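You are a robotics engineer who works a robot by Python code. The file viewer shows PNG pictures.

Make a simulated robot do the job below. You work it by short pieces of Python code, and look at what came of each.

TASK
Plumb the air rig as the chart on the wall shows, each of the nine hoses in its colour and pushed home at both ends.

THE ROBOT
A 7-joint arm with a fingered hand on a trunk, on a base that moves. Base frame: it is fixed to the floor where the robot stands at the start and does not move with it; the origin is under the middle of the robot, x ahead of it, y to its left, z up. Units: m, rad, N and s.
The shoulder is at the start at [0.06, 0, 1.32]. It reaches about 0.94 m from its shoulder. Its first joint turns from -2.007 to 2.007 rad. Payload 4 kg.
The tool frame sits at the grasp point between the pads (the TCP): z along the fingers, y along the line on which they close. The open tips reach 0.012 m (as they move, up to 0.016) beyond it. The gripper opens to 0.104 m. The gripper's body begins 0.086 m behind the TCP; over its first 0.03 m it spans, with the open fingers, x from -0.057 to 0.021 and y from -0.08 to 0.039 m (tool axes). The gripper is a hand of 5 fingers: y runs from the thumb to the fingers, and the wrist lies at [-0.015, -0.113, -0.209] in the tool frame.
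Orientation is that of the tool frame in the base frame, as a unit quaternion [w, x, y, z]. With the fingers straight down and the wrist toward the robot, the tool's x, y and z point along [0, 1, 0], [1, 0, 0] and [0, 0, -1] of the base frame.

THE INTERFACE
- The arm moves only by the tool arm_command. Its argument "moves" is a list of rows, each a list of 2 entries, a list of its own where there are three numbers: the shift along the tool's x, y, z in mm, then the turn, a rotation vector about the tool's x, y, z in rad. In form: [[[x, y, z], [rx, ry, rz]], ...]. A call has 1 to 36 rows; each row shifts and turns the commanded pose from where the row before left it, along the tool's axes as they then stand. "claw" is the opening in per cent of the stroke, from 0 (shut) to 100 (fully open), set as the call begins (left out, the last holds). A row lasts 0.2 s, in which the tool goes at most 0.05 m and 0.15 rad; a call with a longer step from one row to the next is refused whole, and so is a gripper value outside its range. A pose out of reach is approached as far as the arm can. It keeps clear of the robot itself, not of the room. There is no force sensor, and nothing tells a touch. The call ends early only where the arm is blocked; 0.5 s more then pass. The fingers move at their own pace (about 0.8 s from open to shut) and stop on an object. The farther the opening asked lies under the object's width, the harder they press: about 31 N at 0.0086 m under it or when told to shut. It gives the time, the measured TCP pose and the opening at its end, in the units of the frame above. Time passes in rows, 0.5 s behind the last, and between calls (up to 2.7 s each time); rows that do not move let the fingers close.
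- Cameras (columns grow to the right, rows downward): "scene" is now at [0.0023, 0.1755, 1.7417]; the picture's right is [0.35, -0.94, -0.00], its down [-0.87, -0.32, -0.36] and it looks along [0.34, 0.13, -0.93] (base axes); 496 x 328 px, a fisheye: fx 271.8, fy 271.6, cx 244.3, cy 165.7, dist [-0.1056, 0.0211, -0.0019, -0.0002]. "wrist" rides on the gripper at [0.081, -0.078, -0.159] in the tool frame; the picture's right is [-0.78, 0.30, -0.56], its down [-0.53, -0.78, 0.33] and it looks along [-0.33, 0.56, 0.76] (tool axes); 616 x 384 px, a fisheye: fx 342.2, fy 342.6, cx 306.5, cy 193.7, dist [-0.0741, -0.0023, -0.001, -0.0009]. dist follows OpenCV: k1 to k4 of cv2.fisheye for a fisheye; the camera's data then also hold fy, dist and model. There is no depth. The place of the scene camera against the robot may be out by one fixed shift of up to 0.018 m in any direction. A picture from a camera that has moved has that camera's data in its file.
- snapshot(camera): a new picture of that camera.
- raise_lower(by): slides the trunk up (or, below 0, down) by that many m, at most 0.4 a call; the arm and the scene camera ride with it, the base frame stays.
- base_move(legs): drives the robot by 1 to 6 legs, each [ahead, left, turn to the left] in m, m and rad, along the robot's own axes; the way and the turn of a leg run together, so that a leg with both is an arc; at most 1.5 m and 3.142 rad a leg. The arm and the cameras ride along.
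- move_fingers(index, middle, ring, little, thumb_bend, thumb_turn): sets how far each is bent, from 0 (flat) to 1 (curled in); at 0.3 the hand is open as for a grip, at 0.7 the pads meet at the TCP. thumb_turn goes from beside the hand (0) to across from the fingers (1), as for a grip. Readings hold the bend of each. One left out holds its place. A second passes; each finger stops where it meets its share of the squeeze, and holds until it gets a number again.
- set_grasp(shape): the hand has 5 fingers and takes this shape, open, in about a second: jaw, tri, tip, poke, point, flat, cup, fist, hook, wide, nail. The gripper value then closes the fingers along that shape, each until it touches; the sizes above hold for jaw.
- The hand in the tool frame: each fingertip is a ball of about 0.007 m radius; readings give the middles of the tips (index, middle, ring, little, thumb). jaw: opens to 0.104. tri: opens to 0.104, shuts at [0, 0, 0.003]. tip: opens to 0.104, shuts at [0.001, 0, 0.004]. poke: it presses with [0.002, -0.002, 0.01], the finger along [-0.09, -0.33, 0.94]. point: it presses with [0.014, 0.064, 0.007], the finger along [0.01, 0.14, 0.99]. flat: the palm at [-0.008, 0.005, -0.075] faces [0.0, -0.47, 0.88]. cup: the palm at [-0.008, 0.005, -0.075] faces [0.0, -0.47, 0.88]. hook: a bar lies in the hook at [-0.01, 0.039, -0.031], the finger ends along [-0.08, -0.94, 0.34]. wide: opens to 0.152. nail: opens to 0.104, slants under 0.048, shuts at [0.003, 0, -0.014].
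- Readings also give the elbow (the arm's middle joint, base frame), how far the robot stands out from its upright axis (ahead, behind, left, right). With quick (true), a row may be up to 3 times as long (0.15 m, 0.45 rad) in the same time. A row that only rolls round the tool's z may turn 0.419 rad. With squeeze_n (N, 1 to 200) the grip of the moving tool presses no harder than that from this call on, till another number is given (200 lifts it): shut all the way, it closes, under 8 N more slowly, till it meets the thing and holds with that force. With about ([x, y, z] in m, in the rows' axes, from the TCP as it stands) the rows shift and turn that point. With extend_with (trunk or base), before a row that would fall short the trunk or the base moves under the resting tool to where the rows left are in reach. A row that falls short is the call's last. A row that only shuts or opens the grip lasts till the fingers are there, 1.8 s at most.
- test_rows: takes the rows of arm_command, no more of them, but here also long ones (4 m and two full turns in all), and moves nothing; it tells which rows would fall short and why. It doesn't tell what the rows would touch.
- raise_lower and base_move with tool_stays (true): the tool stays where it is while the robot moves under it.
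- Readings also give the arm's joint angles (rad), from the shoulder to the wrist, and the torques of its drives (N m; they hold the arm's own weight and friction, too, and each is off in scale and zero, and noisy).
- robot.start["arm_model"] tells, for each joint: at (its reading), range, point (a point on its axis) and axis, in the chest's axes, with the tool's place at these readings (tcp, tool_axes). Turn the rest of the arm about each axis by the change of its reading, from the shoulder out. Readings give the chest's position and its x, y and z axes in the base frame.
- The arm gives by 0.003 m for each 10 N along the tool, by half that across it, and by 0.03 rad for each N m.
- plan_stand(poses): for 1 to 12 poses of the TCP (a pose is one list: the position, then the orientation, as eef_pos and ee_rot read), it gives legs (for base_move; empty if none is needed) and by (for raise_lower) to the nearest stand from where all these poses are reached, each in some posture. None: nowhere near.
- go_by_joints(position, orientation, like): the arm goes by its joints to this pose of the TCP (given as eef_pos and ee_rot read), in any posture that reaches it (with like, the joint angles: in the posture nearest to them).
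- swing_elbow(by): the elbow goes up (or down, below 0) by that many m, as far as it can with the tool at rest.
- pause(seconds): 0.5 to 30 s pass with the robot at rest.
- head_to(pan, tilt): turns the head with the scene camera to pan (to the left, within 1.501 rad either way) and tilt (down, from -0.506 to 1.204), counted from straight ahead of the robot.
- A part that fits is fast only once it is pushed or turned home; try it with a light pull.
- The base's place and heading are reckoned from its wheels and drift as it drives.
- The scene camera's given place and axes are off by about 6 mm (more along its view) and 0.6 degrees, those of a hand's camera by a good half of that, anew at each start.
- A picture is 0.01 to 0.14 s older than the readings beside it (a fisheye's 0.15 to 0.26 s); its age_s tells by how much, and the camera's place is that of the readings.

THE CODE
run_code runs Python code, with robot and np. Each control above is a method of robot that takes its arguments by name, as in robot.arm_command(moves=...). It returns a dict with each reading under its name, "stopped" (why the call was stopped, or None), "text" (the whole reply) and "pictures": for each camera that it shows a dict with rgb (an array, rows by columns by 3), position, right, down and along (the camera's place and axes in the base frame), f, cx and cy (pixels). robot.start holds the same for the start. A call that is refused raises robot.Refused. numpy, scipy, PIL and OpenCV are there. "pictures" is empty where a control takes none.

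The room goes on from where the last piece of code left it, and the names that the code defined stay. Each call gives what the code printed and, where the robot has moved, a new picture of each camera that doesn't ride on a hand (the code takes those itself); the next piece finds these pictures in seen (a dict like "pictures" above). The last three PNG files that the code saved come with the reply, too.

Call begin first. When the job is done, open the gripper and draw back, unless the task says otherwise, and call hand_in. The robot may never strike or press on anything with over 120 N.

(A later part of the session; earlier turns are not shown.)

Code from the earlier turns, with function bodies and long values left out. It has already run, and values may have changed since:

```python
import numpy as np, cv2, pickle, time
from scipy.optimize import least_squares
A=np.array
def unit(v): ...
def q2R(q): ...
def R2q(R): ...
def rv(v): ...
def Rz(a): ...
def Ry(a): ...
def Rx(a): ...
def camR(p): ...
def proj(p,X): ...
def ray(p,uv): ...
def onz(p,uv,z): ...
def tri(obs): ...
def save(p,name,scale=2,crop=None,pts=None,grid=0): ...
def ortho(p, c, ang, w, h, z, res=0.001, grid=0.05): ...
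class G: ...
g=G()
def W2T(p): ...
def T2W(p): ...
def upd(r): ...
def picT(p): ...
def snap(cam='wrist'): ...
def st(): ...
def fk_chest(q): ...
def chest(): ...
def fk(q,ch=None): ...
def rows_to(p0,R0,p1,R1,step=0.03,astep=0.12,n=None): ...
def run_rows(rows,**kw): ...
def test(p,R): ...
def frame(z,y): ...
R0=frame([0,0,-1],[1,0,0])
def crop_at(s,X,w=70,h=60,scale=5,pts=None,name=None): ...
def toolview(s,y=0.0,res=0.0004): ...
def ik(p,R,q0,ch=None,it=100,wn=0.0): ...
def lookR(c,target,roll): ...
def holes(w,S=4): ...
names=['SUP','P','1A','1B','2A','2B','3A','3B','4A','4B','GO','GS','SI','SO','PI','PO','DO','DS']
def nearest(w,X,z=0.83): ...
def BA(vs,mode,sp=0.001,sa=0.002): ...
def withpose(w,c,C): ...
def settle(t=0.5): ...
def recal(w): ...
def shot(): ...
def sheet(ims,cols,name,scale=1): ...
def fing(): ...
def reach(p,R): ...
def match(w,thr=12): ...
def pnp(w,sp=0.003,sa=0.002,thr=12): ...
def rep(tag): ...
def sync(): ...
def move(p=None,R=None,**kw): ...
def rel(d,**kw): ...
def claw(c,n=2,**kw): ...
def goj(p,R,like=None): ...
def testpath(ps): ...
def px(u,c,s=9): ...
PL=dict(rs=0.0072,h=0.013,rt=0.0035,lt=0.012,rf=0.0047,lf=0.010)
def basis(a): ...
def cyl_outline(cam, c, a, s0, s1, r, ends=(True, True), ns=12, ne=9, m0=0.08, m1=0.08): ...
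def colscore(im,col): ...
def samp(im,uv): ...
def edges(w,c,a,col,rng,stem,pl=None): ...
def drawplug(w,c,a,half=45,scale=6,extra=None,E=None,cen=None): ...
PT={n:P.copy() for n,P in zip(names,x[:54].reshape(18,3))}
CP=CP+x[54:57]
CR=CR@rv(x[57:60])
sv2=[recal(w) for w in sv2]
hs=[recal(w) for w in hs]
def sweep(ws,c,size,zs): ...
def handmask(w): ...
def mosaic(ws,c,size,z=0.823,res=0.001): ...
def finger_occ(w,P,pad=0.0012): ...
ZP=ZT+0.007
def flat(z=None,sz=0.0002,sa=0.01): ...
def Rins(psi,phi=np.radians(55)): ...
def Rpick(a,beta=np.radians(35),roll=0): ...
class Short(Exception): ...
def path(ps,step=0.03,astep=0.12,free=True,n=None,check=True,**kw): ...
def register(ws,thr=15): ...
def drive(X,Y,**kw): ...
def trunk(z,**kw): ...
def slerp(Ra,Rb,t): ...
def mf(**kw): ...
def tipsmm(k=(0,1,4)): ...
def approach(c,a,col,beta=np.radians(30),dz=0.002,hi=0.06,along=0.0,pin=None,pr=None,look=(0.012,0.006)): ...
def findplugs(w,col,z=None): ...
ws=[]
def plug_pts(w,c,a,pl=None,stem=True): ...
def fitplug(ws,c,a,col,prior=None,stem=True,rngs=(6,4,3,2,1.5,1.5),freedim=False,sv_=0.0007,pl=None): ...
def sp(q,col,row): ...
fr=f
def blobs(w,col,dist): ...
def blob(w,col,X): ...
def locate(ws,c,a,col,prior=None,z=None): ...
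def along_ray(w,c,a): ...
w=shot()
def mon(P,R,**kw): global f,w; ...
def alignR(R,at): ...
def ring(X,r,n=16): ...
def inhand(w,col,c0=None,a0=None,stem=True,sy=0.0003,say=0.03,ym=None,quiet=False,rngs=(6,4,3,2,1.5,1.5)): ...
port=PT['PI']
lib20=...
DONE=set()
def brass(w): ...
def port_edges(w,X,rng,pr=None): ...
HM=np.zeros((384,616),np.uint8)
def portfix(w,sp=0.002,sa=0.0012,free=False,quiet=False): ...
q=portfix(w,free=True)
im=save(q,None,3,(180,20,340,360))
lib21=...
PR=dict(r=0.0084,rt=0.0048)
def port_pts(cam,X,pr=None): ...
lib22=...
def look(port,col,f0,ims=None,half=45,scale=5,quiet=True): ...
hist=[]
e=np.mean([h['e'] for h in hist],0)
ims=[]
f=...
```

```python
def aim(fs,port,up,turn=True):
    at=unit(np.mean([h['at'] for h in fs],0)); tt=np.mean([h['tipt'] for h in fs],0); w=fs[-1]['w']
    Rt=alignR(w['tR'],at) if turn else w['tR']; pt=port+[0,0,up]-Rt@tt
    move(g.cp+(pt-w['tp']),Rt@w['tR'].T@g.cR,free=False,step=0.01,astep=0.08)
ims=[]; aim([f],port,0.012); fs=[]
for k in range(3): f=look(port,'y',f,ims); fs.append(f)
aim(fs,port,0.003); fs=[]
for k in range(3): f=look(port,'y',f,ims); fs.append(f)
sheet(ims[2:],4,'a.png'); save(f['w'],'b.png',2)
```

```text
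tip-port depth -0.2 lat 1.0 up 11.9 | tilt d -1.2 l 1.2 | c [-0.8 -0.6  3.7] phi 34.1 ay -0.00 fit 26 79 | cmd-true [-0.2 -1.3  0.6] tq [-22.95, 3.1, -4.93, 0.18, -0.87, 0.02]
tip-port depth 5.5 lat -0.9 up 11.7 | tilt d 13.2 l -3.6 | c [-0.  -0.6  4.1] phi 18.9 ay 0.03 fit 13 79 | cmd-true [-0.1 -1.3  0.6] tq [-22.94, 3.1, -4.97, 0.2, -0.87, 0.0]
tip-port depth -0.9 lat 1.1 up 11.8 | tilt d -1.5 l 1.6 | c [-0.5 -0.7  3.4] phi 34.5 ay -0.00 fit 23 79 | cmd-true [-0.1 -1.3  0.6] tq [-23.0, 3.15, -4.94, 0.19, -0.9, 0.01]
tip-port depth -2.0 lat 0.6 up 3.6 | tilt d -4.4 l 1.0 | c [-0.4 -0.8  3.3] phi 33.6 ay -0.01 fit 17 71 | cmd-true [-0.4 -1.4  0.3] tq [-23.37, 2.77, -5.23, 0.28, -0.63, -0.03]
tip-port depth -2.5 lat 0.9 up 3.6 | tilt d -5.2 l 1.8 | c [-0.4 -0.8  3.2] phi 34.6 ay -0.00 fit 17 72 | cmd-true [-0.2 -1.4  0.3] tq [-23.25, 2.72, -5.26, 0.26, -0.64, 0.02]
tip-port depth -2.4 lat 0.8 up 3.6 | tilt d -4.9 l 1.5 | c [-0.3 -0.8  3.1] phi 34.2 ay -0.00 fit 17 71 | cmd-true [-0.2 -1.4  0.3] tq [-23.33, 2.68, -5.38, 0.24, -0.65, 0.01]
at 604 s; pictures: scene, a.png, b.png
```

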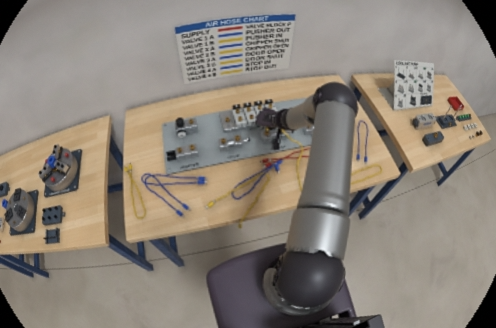

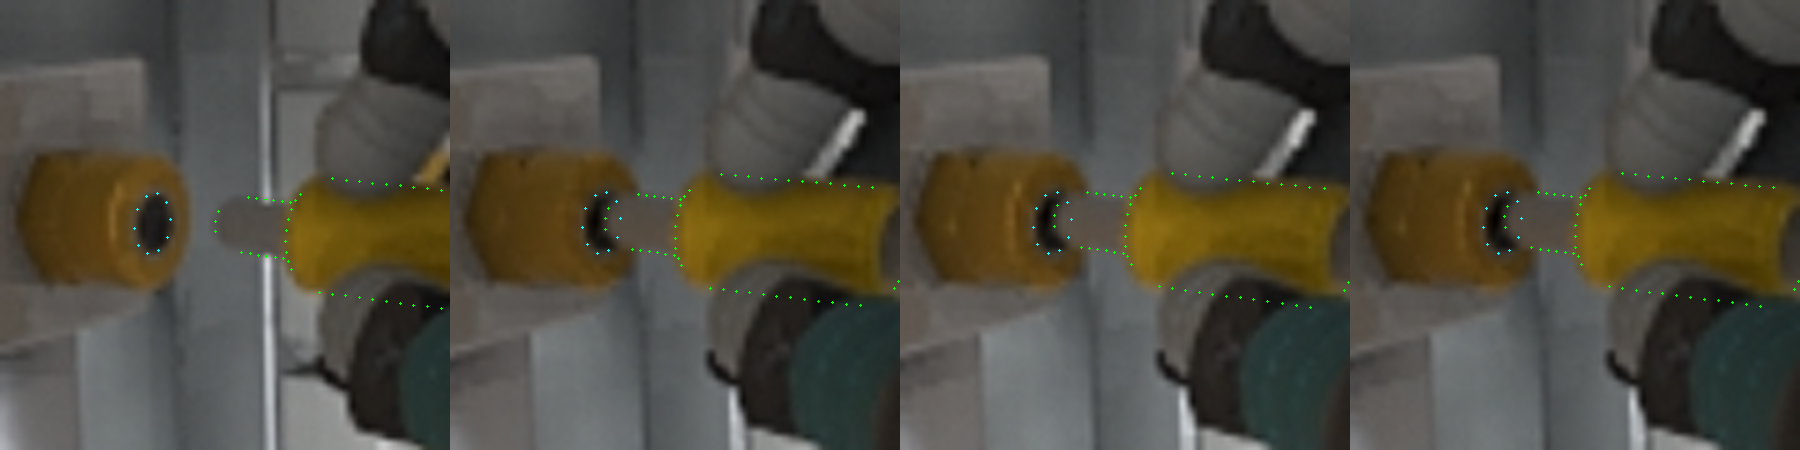

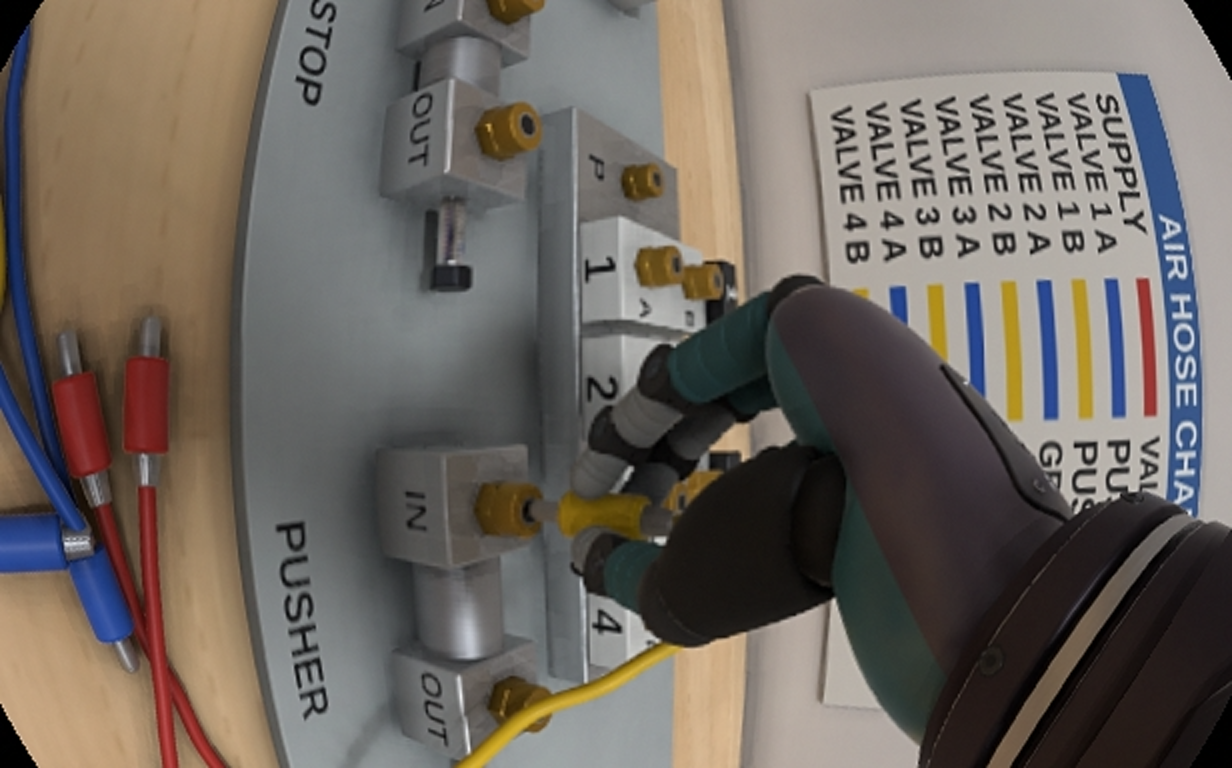

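```python
aim(fs,port,0.002); ims=[]; f=look(port,'y',f,ims); e=f['e']; print(tipsmm())
rel([-e[0]*0.7,-e[1]*0.7,-0.002],free=False)
for k in range(5):
    f=look(port,'y',f,ims); print('   ',tipsmm()); 
    if k<4: rel([0,0,-0.002],free=False)
sheet(ims,3,'a.png',1.3)
```

```text
tip-port depth 0.1 lat -0.1 up 1.8 | tilt d 2.0 l -0.7 | c [-0.3 -0.7  3.3] phi 32.1 ay 0.00 fit 24 67 | cmd-true [ 0.6 -1.7  0.4] tq [-22.94, 3.97, -4.61, 0.08, -1.0, 0.05]
[[7.7, 9.1, 3.1], [-8.3, 10.9, 3.5], [-1.4, -12.4, 1.8]]
tip-port depth -0.9 lat 0.1 up 0.1 | tilt d 1.3 l 0.1 | c [-0.3 -0.7  3.3] phi 33.0 ay 0.01 fit 21 64 | cmd-true [ 1.2 -1.7  0.2] tq [-22.79, 3.72, -4.55, 0.08, -0.92, 0.02]
    [[7.7, 9.1, 3.1], [-8.3, 10.9, 3.5], [-1.4, -12.4, 1.8]]
tip-port depth 1.6 lat 0.1 up -1.2 | tilt d 6.2 l 0.1 | c [-0.3 -0.7  3.7] phi 28.6 ay 0.05 fit 19 61 | cmd-true [ 1.  -1.6 -0.8] tq [-21.52, 3.25, -4.06, 0.11, -0.68, 0.03]
    [[7.7, 9.1, 3.1], [-8.3, 10.9, 3.5], [-1.4, -12.4, 1.8]]
tip-port depth 4.0 lat 0.1 up -2.8 | tilt d 11.2 l 0.1 | c [-0.2 -0.6  4. ] phi 24.2 ay 0.09 fit 18 64 | cmd-true [ 0.9 -1.6 -1.1] tq [-20.61, 2.86, -3.8, 0.09, -0.44, 0.05]
    [[7.7, 9.1, 3.1], [-8.3, 10.9, 3.5], [-1.4, -12.4, 1.8]]
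tip-port depth 1.5 lat 0.2 up -4.4 | tilt d 4.3 l 0.6 | c [-0.5 -0.7  3.7] phi 30.6 ay 0.04 fit 19 66 | cmd-true [ 0.5 -1.5 -1.6] tq [-21.05, 2.97, -4.13, 0.12, -0.54, 0.01]
    [[7.7, 9.1, 3.1], [-8.3, 10.9, 3.5], [-1.4, -12.4, 1.8]]
tip-port depth 2.0 lat 0.5 up -5.1 | tilt d 6.9 l 0.9 | c [-0.4 -0.7  3.7] phi 28.5 ay 0.06 fit 18 66 | cmd-true [ 1.  -1.7 -2.8] tq [-20.09, 2.56, -3.53, 0.11, -0.31, 0.02]
    [[7.7, 9.1, 3.1], [-8.3, 10.9, 3.5], [-1.4, -12.4, 1.8]]
at 611 s; pictures: scene, a.png
```

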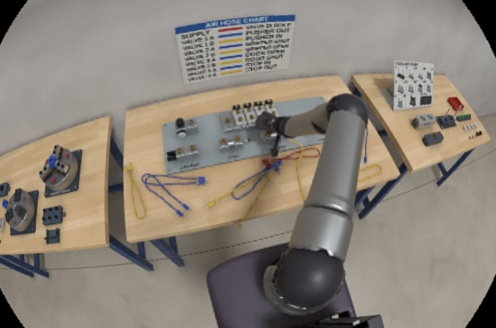

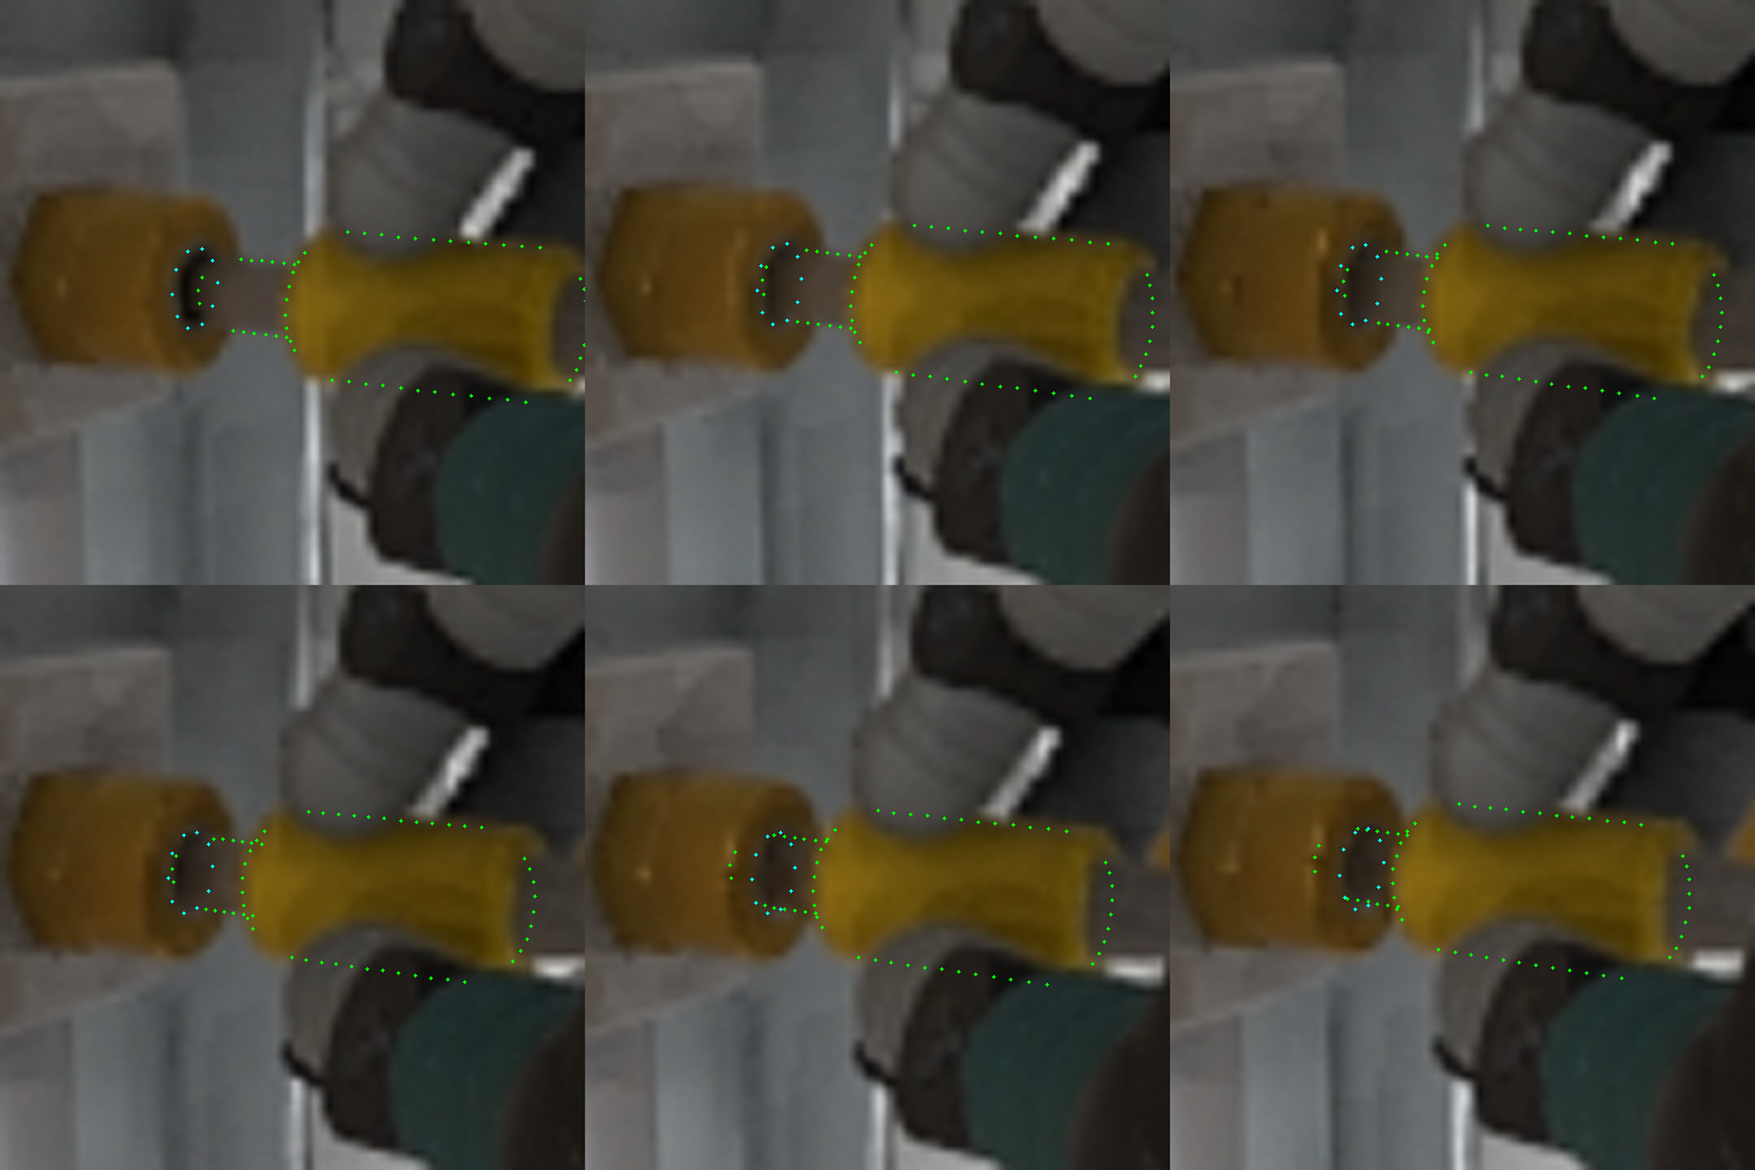

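```python
def sink(port,col,f0,ims=None):
    # height of the sleeve's face over the port, from a fit that keeps the plug on the port's axis
    w=portfix(shot(),quiet=True); c0=w['tp']+w['tR']@f0['ct']; c0[:2]=port[:2]
    f=fitplug([w],c0,[0,0,-1],col,lambda c,a:np.r_[((c+a*0.02)[:2]-port[:2])/0.0003,a[:2]/0.03],stem=False)
    f['ct']=w['tR'].T@(f['c']-w['tp']); f['at']=w['tR'].T@f['a']; f['w']=w; f['gap']=f['c'][2]-PL['h']-port[2]
    print('gap %.1f'%(f['gap']*1000),'c',(f['ct']*1000).round(1),'fit',f['n'],'tool z %.1f'%((w['tp'][2]-port[2])*1000),'cmd-true',((g.cp-w['tp'])*1000).round(1),'tq',g.last['joint torques'][1:6],tipsmm())
    if ims is not None: ims.append(drawplug(w,f['c'],f['a'],40,5,cen=port+[0,0,0.008]))
    return f
ims=[]
for k in range(6):
    rel([0,0,-0.002],free=False); f=sink(port,'y',f,ims)
sheet(ims,3,'a.png',1.3)
```

```text
gap 5.6 c [-1.2 -0.2  4.3] fit 14 tool z 21.0 cmd-true [ 0.8 -1.7 -3.4] tq [-18.42, 1.91, -2.89, 0.1, 0.06] [[8.2, 7.7, 2.7], [-8.3, 10.9, 3.5], [-1.4, -12.4, 1.8]]
gap 5.9 c [-1.2 -0.6  3.2] fit 14 tool z 20.4 cmd-true [ 0.2 -1.8 -4.7] tq [-17.12, 1.55, -2.56, 0.12, 0.26] [[8.2, 7.7, 2.7], [-8.3, 10.9, 3.5], [-2.2, -12.3, 1.9]]
gap 5.9 c [-1.4 -1.2  2.5] fit 15 tool z 19.7 cmd-true [-0.  -1.9 -6. ] tq [-15.85, 1.14, -2.81, 0.04, 0.49] [[8.2, 7.7, 2.7], [-8.3, 10.9, 3.5], [-2.2, -12.3, 1.9]]
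gap 5.0 c [-2.4 -0.7  3.1] fit 14 tool z 18.8 cmd-true [ 0.4 -2.5 -7.1] tq [-14.74, 0.83, -2.45, 0.03, 0.63] [[7.1, 7.5, 2.2], [-8.3, 10.9, 3.5], [-2.2, -12.3, 1.9]]
gap 0.9 c [-2.1 -0.9  3.2] fit 15 tool z 14.9 cmd-true [ 0.5 -2.5 -5.2] tq [-16.69, 1.18, -3.63, 0.14, 0.33] [[8.2, 7.4, 3.7], [-8.3, 10.9, 3.5], [-2.2, -12.3, 1.9]]
gap 0.8 c [-2.2 -1.   3. ] fit 15 tool z 14.6 cmd-true [ 0.3 -2.4 -6.9] tq [-16.29, 0.91, -4.24, 0.1, 0.46] [[8.2, 7.4, 3.7], [-8.3, 10.9, 3.5], [-2.5, -13.0, 2.6]]
at 617 s; pictures: scene, a.png
```

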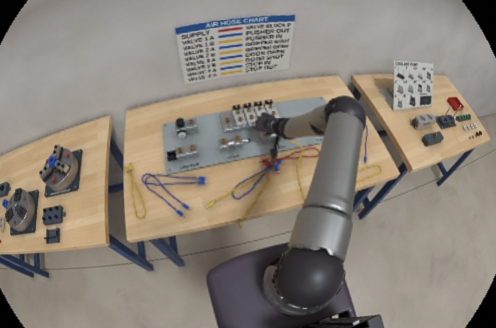

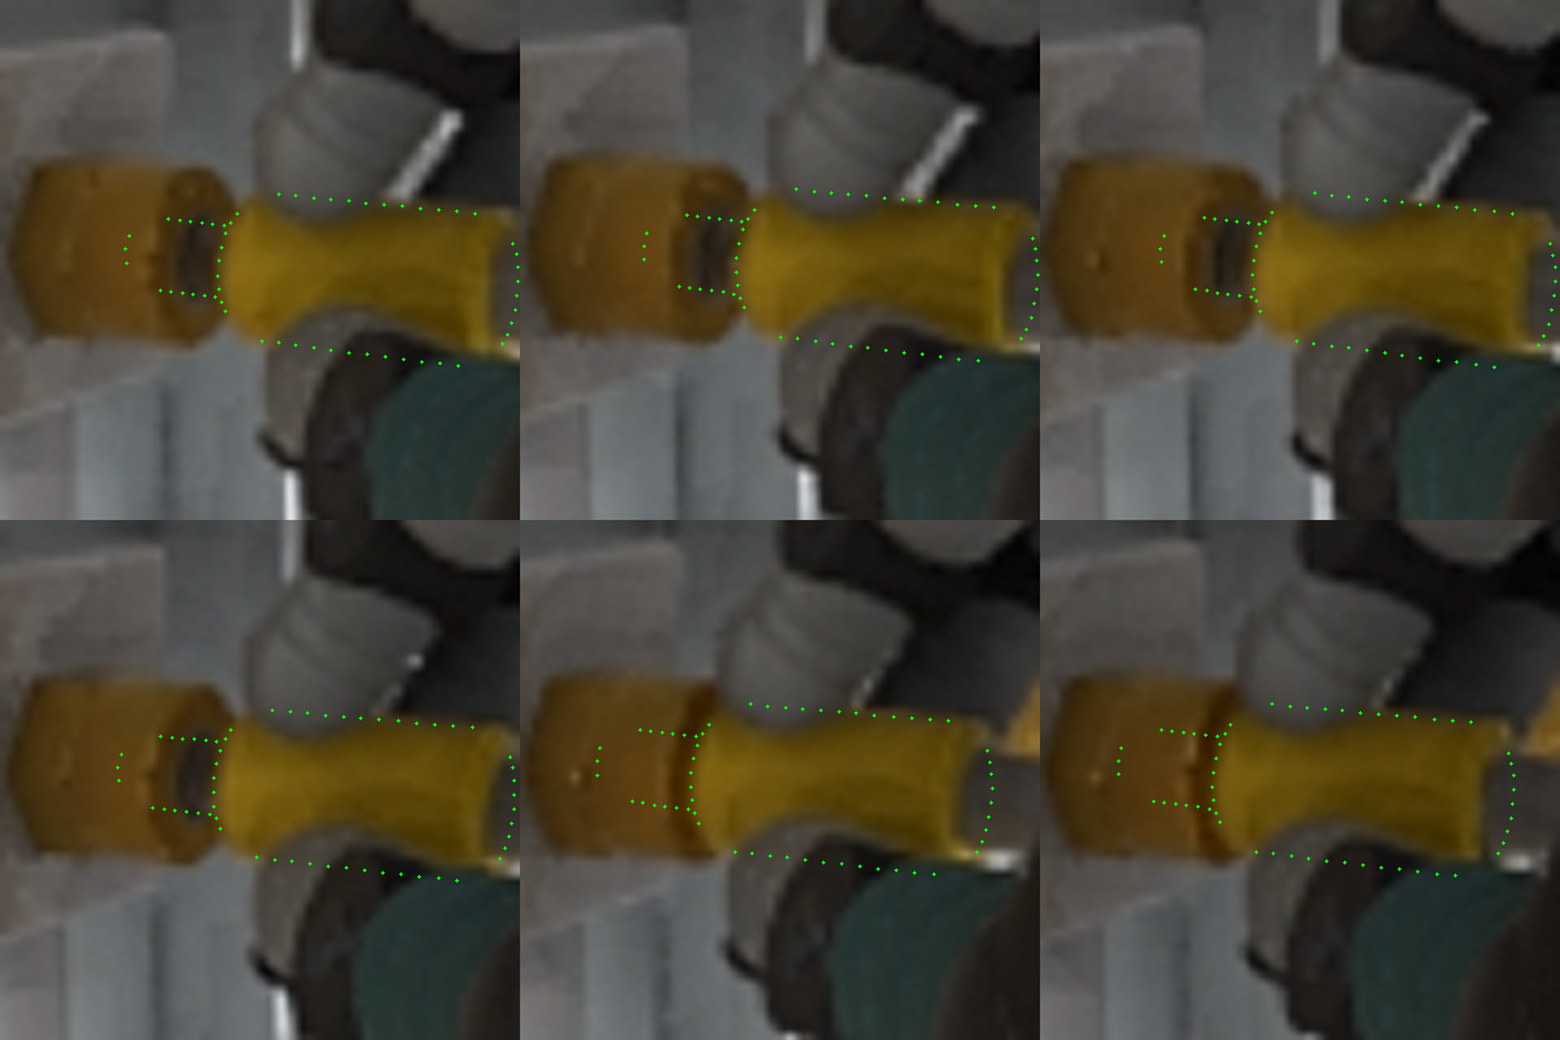

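```python
ims=[]
rel([0,0,-0.003],free=False); f=sink(port,'y',f,ims)
for k in range(3):
    rel([0,0,[0.009,0.003,0.003][k]],free=False); f=sink(port,'y',f,ims)
rel([0,0,-0.004],free=False); f=sink(port,'y',f,ims)
sheet(ims,3,'a.png',1.3)
```

```text
gap 1.3 c [-2.9 -1.6  1.5] fit 14 tool z 13.5 cmd-true [-0.2 -2.7 -8.9] tq [-14.55, 0.99, -4.2, 0.02, 0.49] [[7.7, 7.0, 3.4], [-9.0, 10.2, 3.1], [-2.0, -13.3, 2.3]]
gap 0.8 c [-2.7 -1.   2.8] fit 16 tool z 14.2 cmd-true [ 0.5 -2.6 -0.5] tq [-21.95, 3.15, -5.28, 0.13, -0.81] [[8.2, 8.3, 3.3], [-8.9, 10.8, 3.0], [-2.0, -13.3, 2.3]]
gap 1.2 c [-2.3 -0.7  3.2] fit 16 tool z 15.1 cmd-true [ 0.6 -2.3  1.6] tq [-24.42, 3.65, -6.72, 0.2, -1.1] [[8.2, 8.3, 3.3], [-7.8, 10.9, 2.9], [-1.2, -12.3, 3.0]]
gap 1.0 c [-1.9 -0.6  3.7] fit 15 tool z 15.6 cmd-true [ 0.7 -2.2  4.1] tq [-27.62, 5.09, -7.48, 0.18, -1.86] [[8.2, 8.3, 3.3], [-7.7, 10.6, 3.8], [-1.2, -12.3, 3.0]]
gap 1.8 c [-2.4 -0.8  2.9] fit 16 tool z 15.4 cmd-true [ 0.6 -2.2  0.3] tq [-24.12, 3.99, -6.52, 0.18, -1.18] [[8.2, 8.3, 3.3], [-8.9, 11.3, 3.5], [-1.6, -12.0, 3.5]]
at 622 s; pictures: scene, a.png
```

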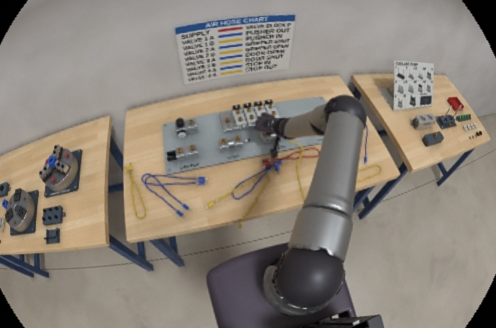

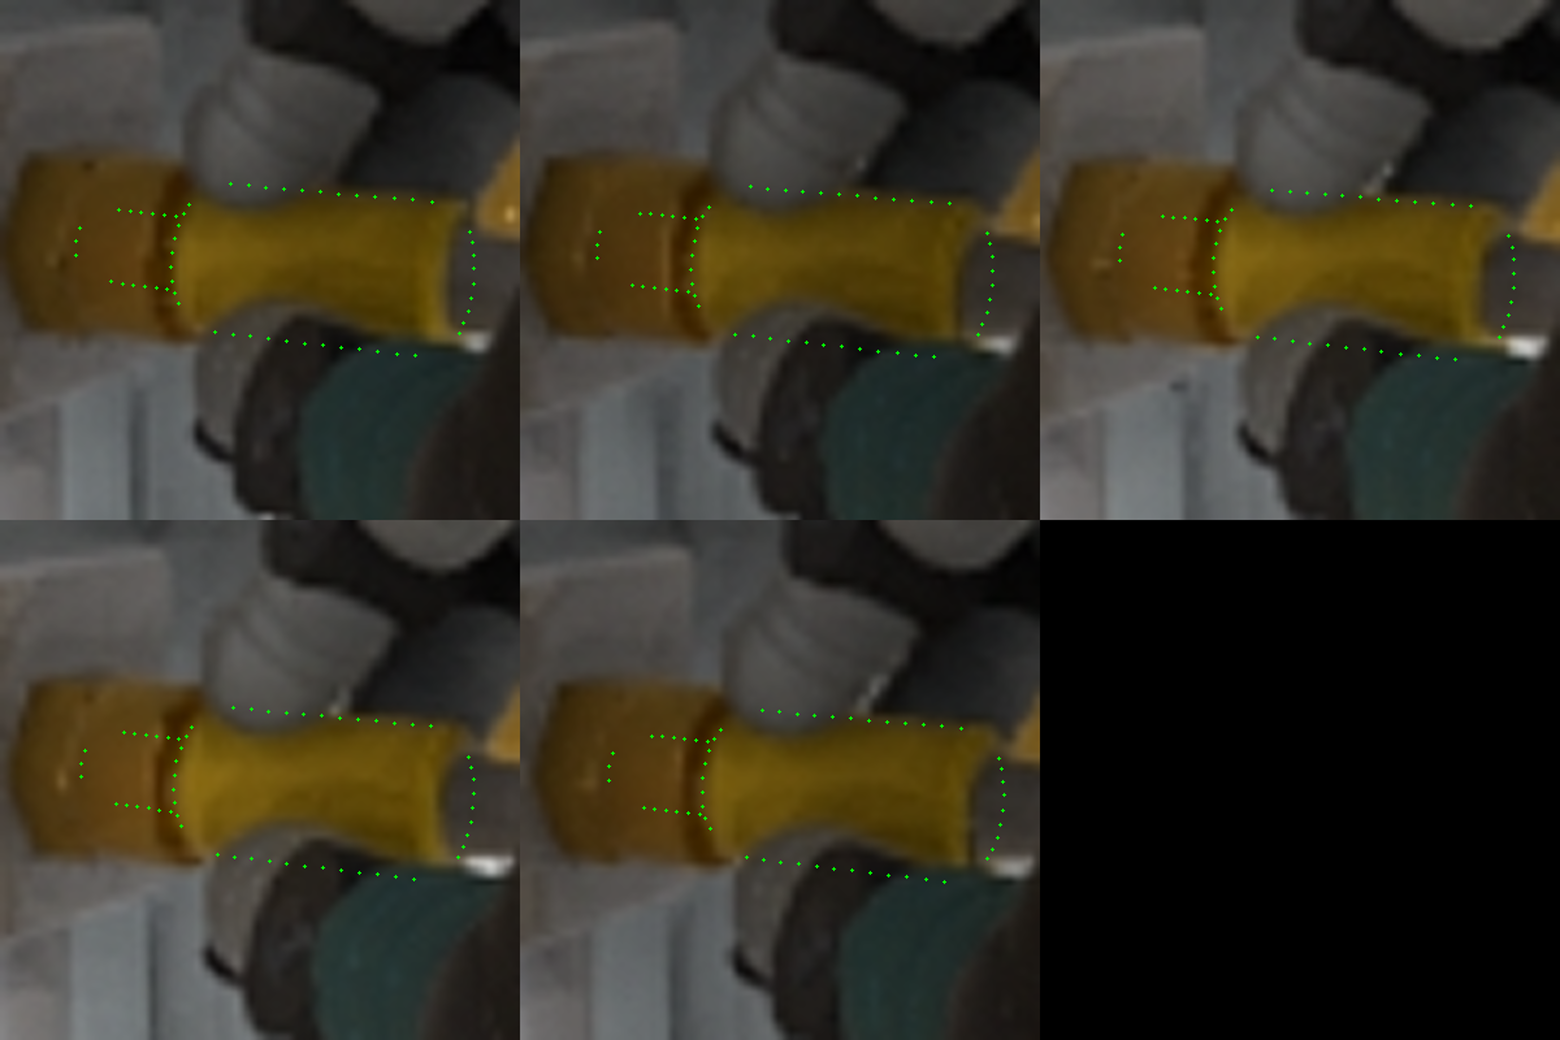

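```python
claw(24,3); sync(); zt=g.cR[:,2]; hh=unit(zt*[1,1,0])
rel(-hh*0.03+[0,0,0.01],step=0.01); w=shot(); ims=[w]
rel(-hh*0.08+[0,0,0.03]); w=shot(); ims.append(w); DONE.add('PI')
move([0.5,-0.1,1.05],Rz(0.5)@R0); w1=shot(); move([0.5,-0.33,1.05],Rz(0.3)@R0); w2=shot()
sheet(ims+[w1,w2],2,'a.png',1.5); save(snap('scene'),'b.png',6,(150,90,420,250))
```

```text
at 633 s; pictures: scene, a.png, b.png
```

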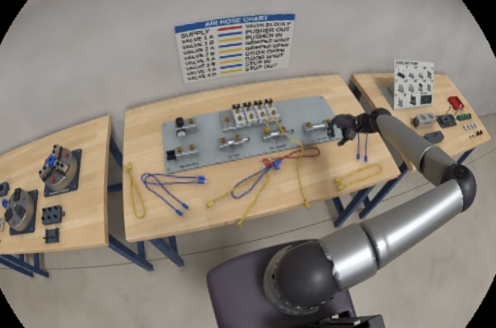

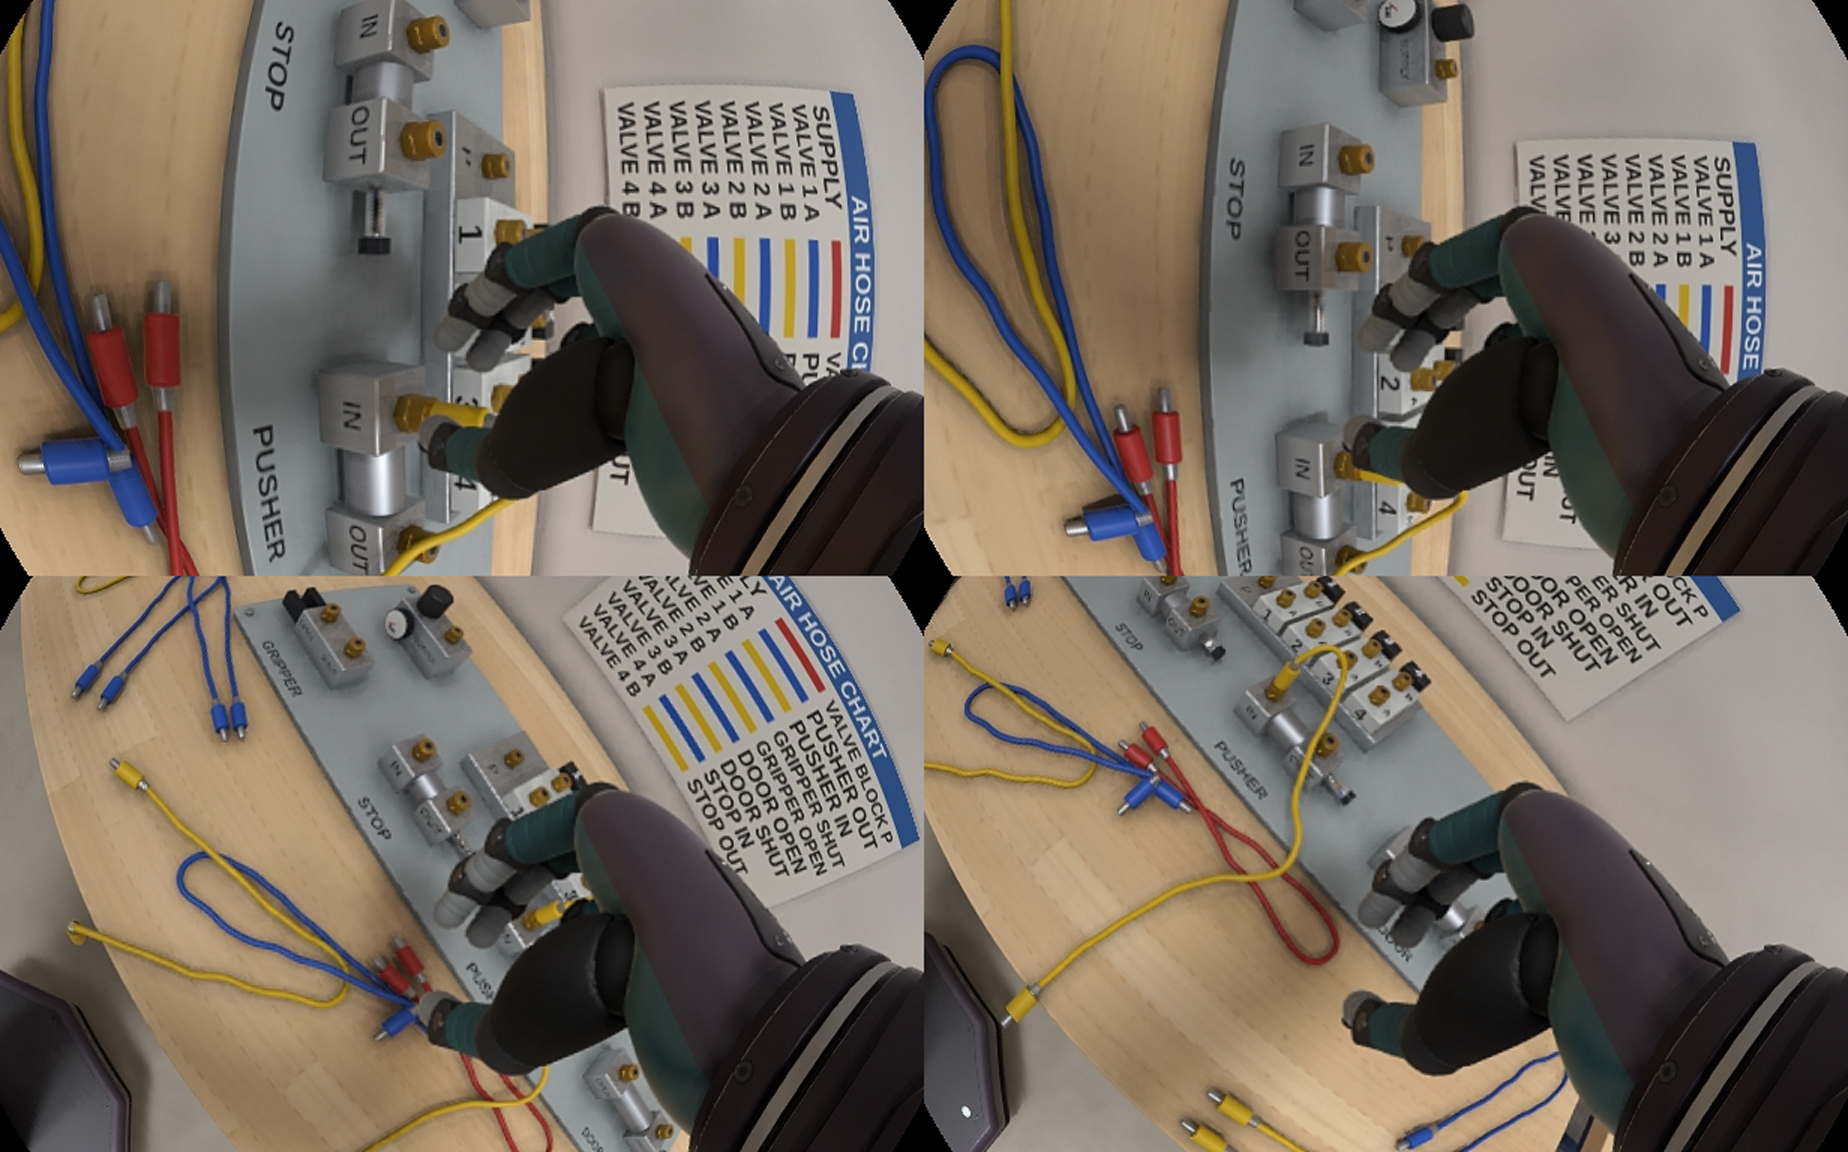

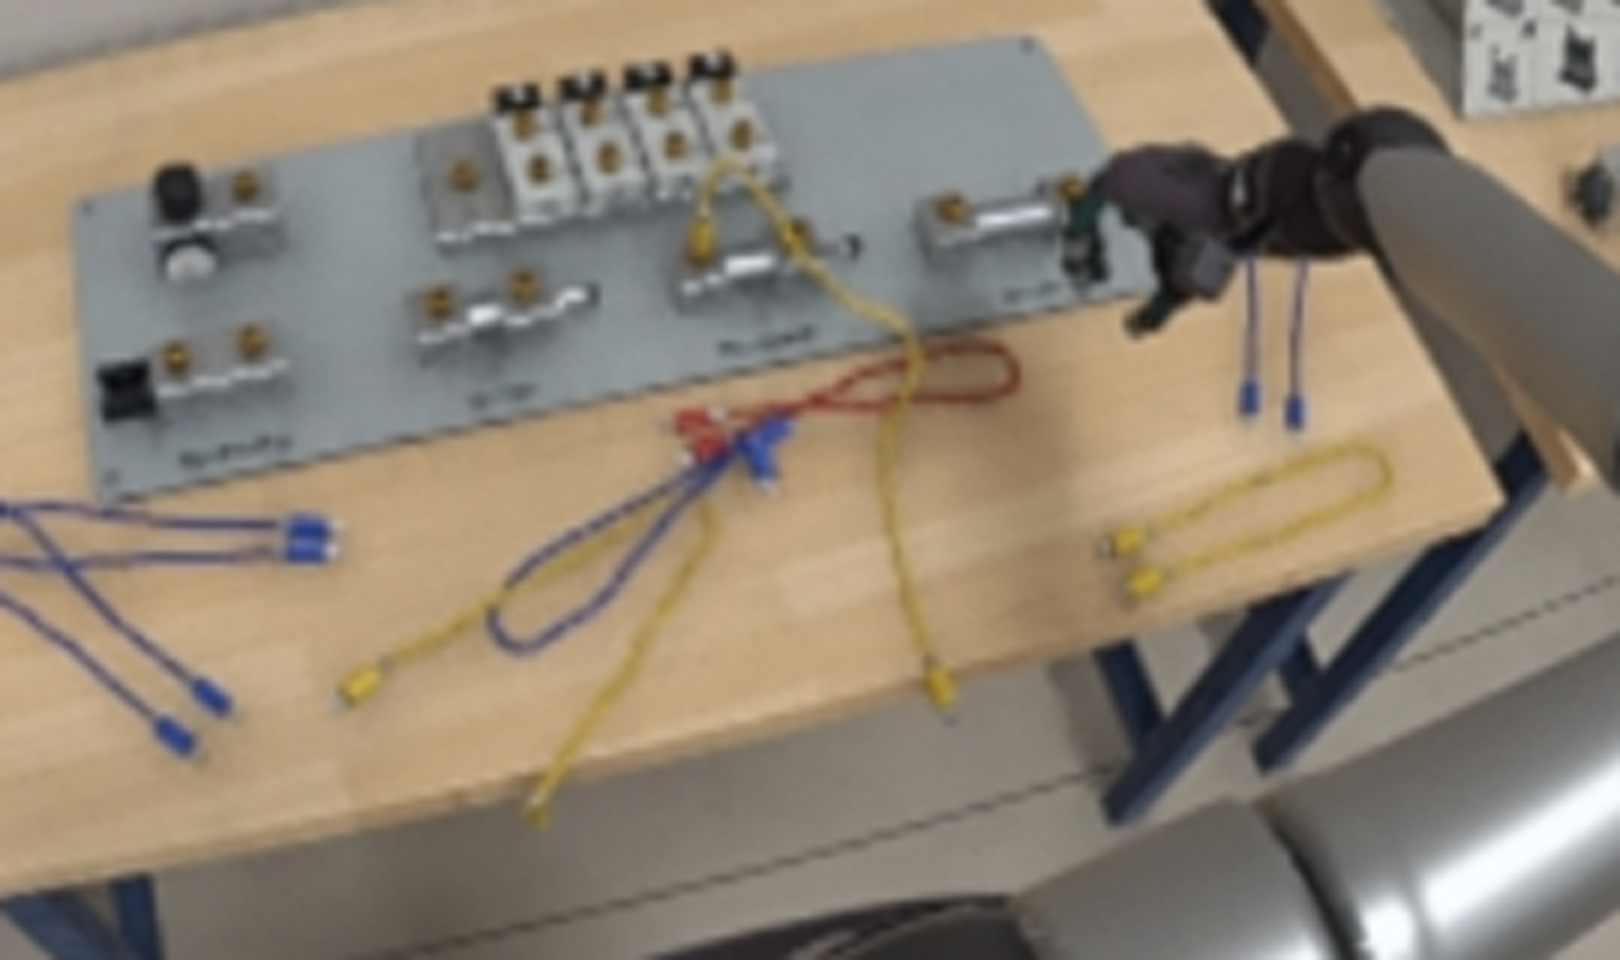

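```python
lib23=r'''
PL.update(rb=0.0055)
def plug_pts(w,c,a,pl=None,stem=True):
    pl=pl or PL; cam=w['position']; h,rs,ch=pl['h'],pl['rs'],pl['ch']
    P,T=cyl_outline(cam,c,a,-h,h,rs,(False,False),m0=0.08,m1=0.08); P=[P];T=[T]
    d=cam-c; u=unit(d-a*(d@a)); v=np.cross(a,u)
    t=np.linspace(-0.8,0.8,9); P.append(c-a*h+pl['rb']*(np.cos(t)[:,None]*u+np.sin(t)[:,None]*v)); T.append(-np.sin(t)[:,None]*u+np.cos(t)[:,None]*v)
    tilt=(d@a-h)/np.linalg.norm(d); t=np.linspace(-1.0,1.0,9); k=-np.tanh(tilt/0.01); rr=rs-ch*(1-0.7*abs(tilt)); hh=h-ch*0.4*abs(tilt)
    P.append(c+a*hh+rr*(k*np.cos(t)[:,None]*u+np.sin(t)[:,None]*v)); T.append(-k*np.sin(t)[:,None]*u+np.cos(t)[:,None]*v)
    k=[0]*24+[1]*9+[2]*9
    if stem:
        s1=h+pl['lt']; P2,T2=cyl_outline(cam,c,a,h,s1,pl['rt'],(False,False),6,3,min(0.25+max(-tilt,0)*0.55,0.7),0.2); P.append(P2); T.append(T2)
        kk=-np.tanh(((d@a-s1))/np.linalg.norm(d)/0.01); t=np.linspace(-0.6,0.6,3)
        P.append(c+a*s1+(pl['rt']-pl['ct'])*(kk*np.cos(t)[:,None]*u+np.sin(t)[:,None]*v)); T.append(-kk*np.sin(t)[:,None]*u+np.cos(t)[:,None]*v); k+=[3]*12+[4]*3
    return np.vstack(P),np.vstack(T),A(k)
def edges(w,c,a,col,rng,stem,pl=None):
    if 'f32' not in w: w['f32']=w['rgb'].astype(np.float32)
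    if 'cs'+col not in w: w['cs'+col]=colscore(w['rgb'],col)
    P,T,k=plug_pts(w,c,a,pl,stem); uv=proj(w,P); t=proj(w,P+T*1e-4)-uv; t/=np.linalg.norm(t,axis=1)[:,None]+1e-12
    n=np.stack([t[:,1],-t[:,0]],1); cen=np.where((k>=3)[:,None],proj(w,c+a*0.018),proj(w,c)); n*=np.sign(((uv-cen)*n).sum(1))[:,None]
    s=np.arange(-rng-2,rng+2.01,0.25); S=uv[:,None]+n[:,None]*s[None,:,None]
    cs=samp(w['cs'+col],S); im=samp(w['f32'],S); off=np.zeros(len(P)); wt=np.zeros(len(P))
    for i in range(len(P)):
        if not(2<uv[i,0]<w['rgb'].shape[1]-3 and 2<uv[i,1]<w['rgb'].shape[0]-3): continue
        if k[i]<3:
            gr=cs[i,:-12]-cs[i,12:]; sc=gr*np.exp(-0.5*(s[6:-6]/(rng+0.5))**2); j=sc.argmax()
            if gr[j]<0.45: continue
            lo=max(j-2,0); hi=min(j+14,len(s)-1); ci=im[i,lo]; co=im[i,hi]; dd=ci-co
            if rng>2.6: off[i]=s[6+j]; wt[i]=1; continue
            dd=dd-dd.mean()*0.85; f=((im[i,lo:hi+1]-co)@dd)/((ci-co)@dd+1e-6); f=np.clip(f,0,1)
            off[i]=s[lo]+0.25*(f.sum()-0.5); wt[i]=1 if k[i]==0 else 0.7
        else:
            gr=np.linalg.norm(im[i,:-6]-im[i,6:],axis=1); sc=gr*np.exp(-0.5*(s[3:-3]/1.0)**2); j=sc.argmax()
            if gr[j]<14: continue
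            lo=max(j-4,0); hi=min(j+5,len(gr)); ww=np.clip(gr[lo:hi]-0.6*gr[j],0,None)
            off[i]=(s[3:-3][lo:hi]@ww)/ww.sum(); wt[i]=0.5 if gr[j]>25 else 0.35
    if w.get('cam')=='wrist': wt[finger_occ(w,P)]=0
    if (w['position']-c)@a>0.02: wt[np.nonzero(k==2)[0][2:7]]=0
    return uv+n*off[:,None],n,wt,k
def finger_occ(w,P,pad=0.0008):
    occ=np.zeros(len(P),bool); cam=w['position']
    for tip,back,rad,dl in ((w['tips'][0],A([0.003,0.012,-0.035]),0.007,0.001),(w['tips'][4],A([0.0,-0.015,-0.03]),0.0083,0.012)):
        for f in np.linspace(0,1,8):
            C=w['tp']+w['tR']@(tip+back*f); d=P-cam; L=np.linalg.norm(d,axis=1); d=d/L[:,None]; t=d@(C-cam)
            occ|=(np.linalg.norm(cam+d*t[:,None]-C,axis=1)<rad+pad+0.002*f)&(t<L+dl)
    return occ
def gripmid(w):
    T=w['tips']; return ((T[0]+T[1])/2+T[4])/2 if abs(T[1][1]-T[0][1])<0.01 else (T[0]+T[4])/2
def inhand(w,col,c0=None,a0=None,stem=True,sy=0.0004,say=0.025,sn=0.001,sphi=0.12,quiet=False,rngs=(5,3,2,1.5,1.5)):
    tp,tR=w['tp'],w['tR']; mid=gripmid(w); ym=mid[1]+0.0004; tri3=abs(w['tips'][1][1]-w['tips'][0][1])<0.01
    c0=mid if c0 is None else c0; a0=A([0.82,0,0.574]) if a0 is None else a0
    def pr(c,a):
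        ct=tR.T@(c-tp); at=tR.T@a
        return A([(ct[1]-ym)/sy,at[1]/say,((ct-mid)@unit(np.cross(at,[0,1,0]))-0.0005)/(sn if tri3 else 0.004),(at@unit(np.cross(a0,[0,1,0])))/sphi])
    f=fitplug([w],tp+tR@c0,tR@a0,col,pr,stem=stem,rngs=rngs); f['ct']=tR.T@(f['c']-tp); f['at']=tR.T@f['a']
    f['tipt']=f['ct']+f['at']*(PL['h']+PL['lt']); f['noff']=(f['ct']-mid)@unit(np.cross(f['at'],[0,1,0])); f['phi']=np.degrees(np.arctan2(f['at'][0],f['at'][2])); f['w']=w
    if not quiet: print('in hand c',(f['ct']*1000).round(1),'ay %.3f'%f['at'][1],'phi %.1f'%f['phi'],'n %.1f'%(f['noff']*1000),'tip',(f['tipt']*1000).round(1),'fit',f['n'],f['nall'],round(f['rms'],2),'open',g.last['opening'])
    return f
'''
open('lib.py','a').write(lib23); exec(lib23)
ims=[]
for h in fs+hist[:2]:
    ff=inhand(h['w'],'y',h['ct'],h['at']); ims.append(drawplug(h['w'],ff['c'],ff['a'],36,5,E=ff['E'][0]))
ff=fitplug(ws,fr['c'],fr['a'],'y',freedim=True); print({k:round(v*1000,2) for k,v in ff['pl'].items()},ff['n'],ff['nall'],ff['rms'])
sheet(ims,5,'a.png')
X=onz(w2,[(1021-924)/1.5,(1004-576)/1.5],ZP); print(X)
vs=[]
for P,R in [(X+[0.05,-0.05,0.08],Rz(1.0)@R0),(X+[0.03,0.03,0.07],Rz(1.3)@Ry(0.3)@R0),(X+[0.0,-0.06,0.06],Rz(1.3)@Rx(0.5)@R0)]:
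    try: move(P,R); vs.append(shot())
    except Short as e: print(e)
f=locate(vs,X,[-1,0,0],'y'); print(f['c'],f['a'],f['n'],f['nall'],f['rms'])
sheet([drawplug(w_,f['c']+d,f['a'],60,4) for w_,d in zip(vs,f['D'])],3,'b.png')
```

```text
in hand c [-0.5 -0.8  2.7] ay -0.040 phi 37.9 n -0.2 tip [14.8 -1.8 22.3] fit 38 38 0.15 open 0.0259
in hand c [-0.5 -0.8  2.8] ay -0.037 phi 37.9 n -0.1 tip [14.7 -1.7 22.4] fit 36 36 0.15 open 0.0259
in hand c [-0.5 -0.8  2.7] ay -0.042 phi 37.8 n -0.2 tip [14.8 -1.9 22.3] fit 37 37 0.14 open 0.0259
in hand c [ 0.5 -1.2  3.2] ay -0.065 phi 51.4 n -0.7 tip [19.9 -2.8 18.7] fit 38 41 0.32 open 0.0259
in hand c [ 0.7 -1.1  3. ] ay -0.007 phi 50.3 n -0.6 tip [19.9 -1.2 18.9] fit 34 38 0.39 open 0.0259
{'rs': np.float64(7.02), 'h': np.float64(13.08), 'rt': np.float64(3.47), 'lt': np.float64(12.37), 'rf': 4.7, 'lf': 10.0, 'ch': 1.3, 'ct': 1.2, 'rb': 5.5} 224 224 0.11721135398718109
[ 0.3759 -0.2192  0.8273]
[ 0.3751 -0.2197  0.8268] [-0.9997  0.0018 -0.0223] 117 126 0.2412268841341904
at 639 s; pictures: scene, a.png, b.png
```

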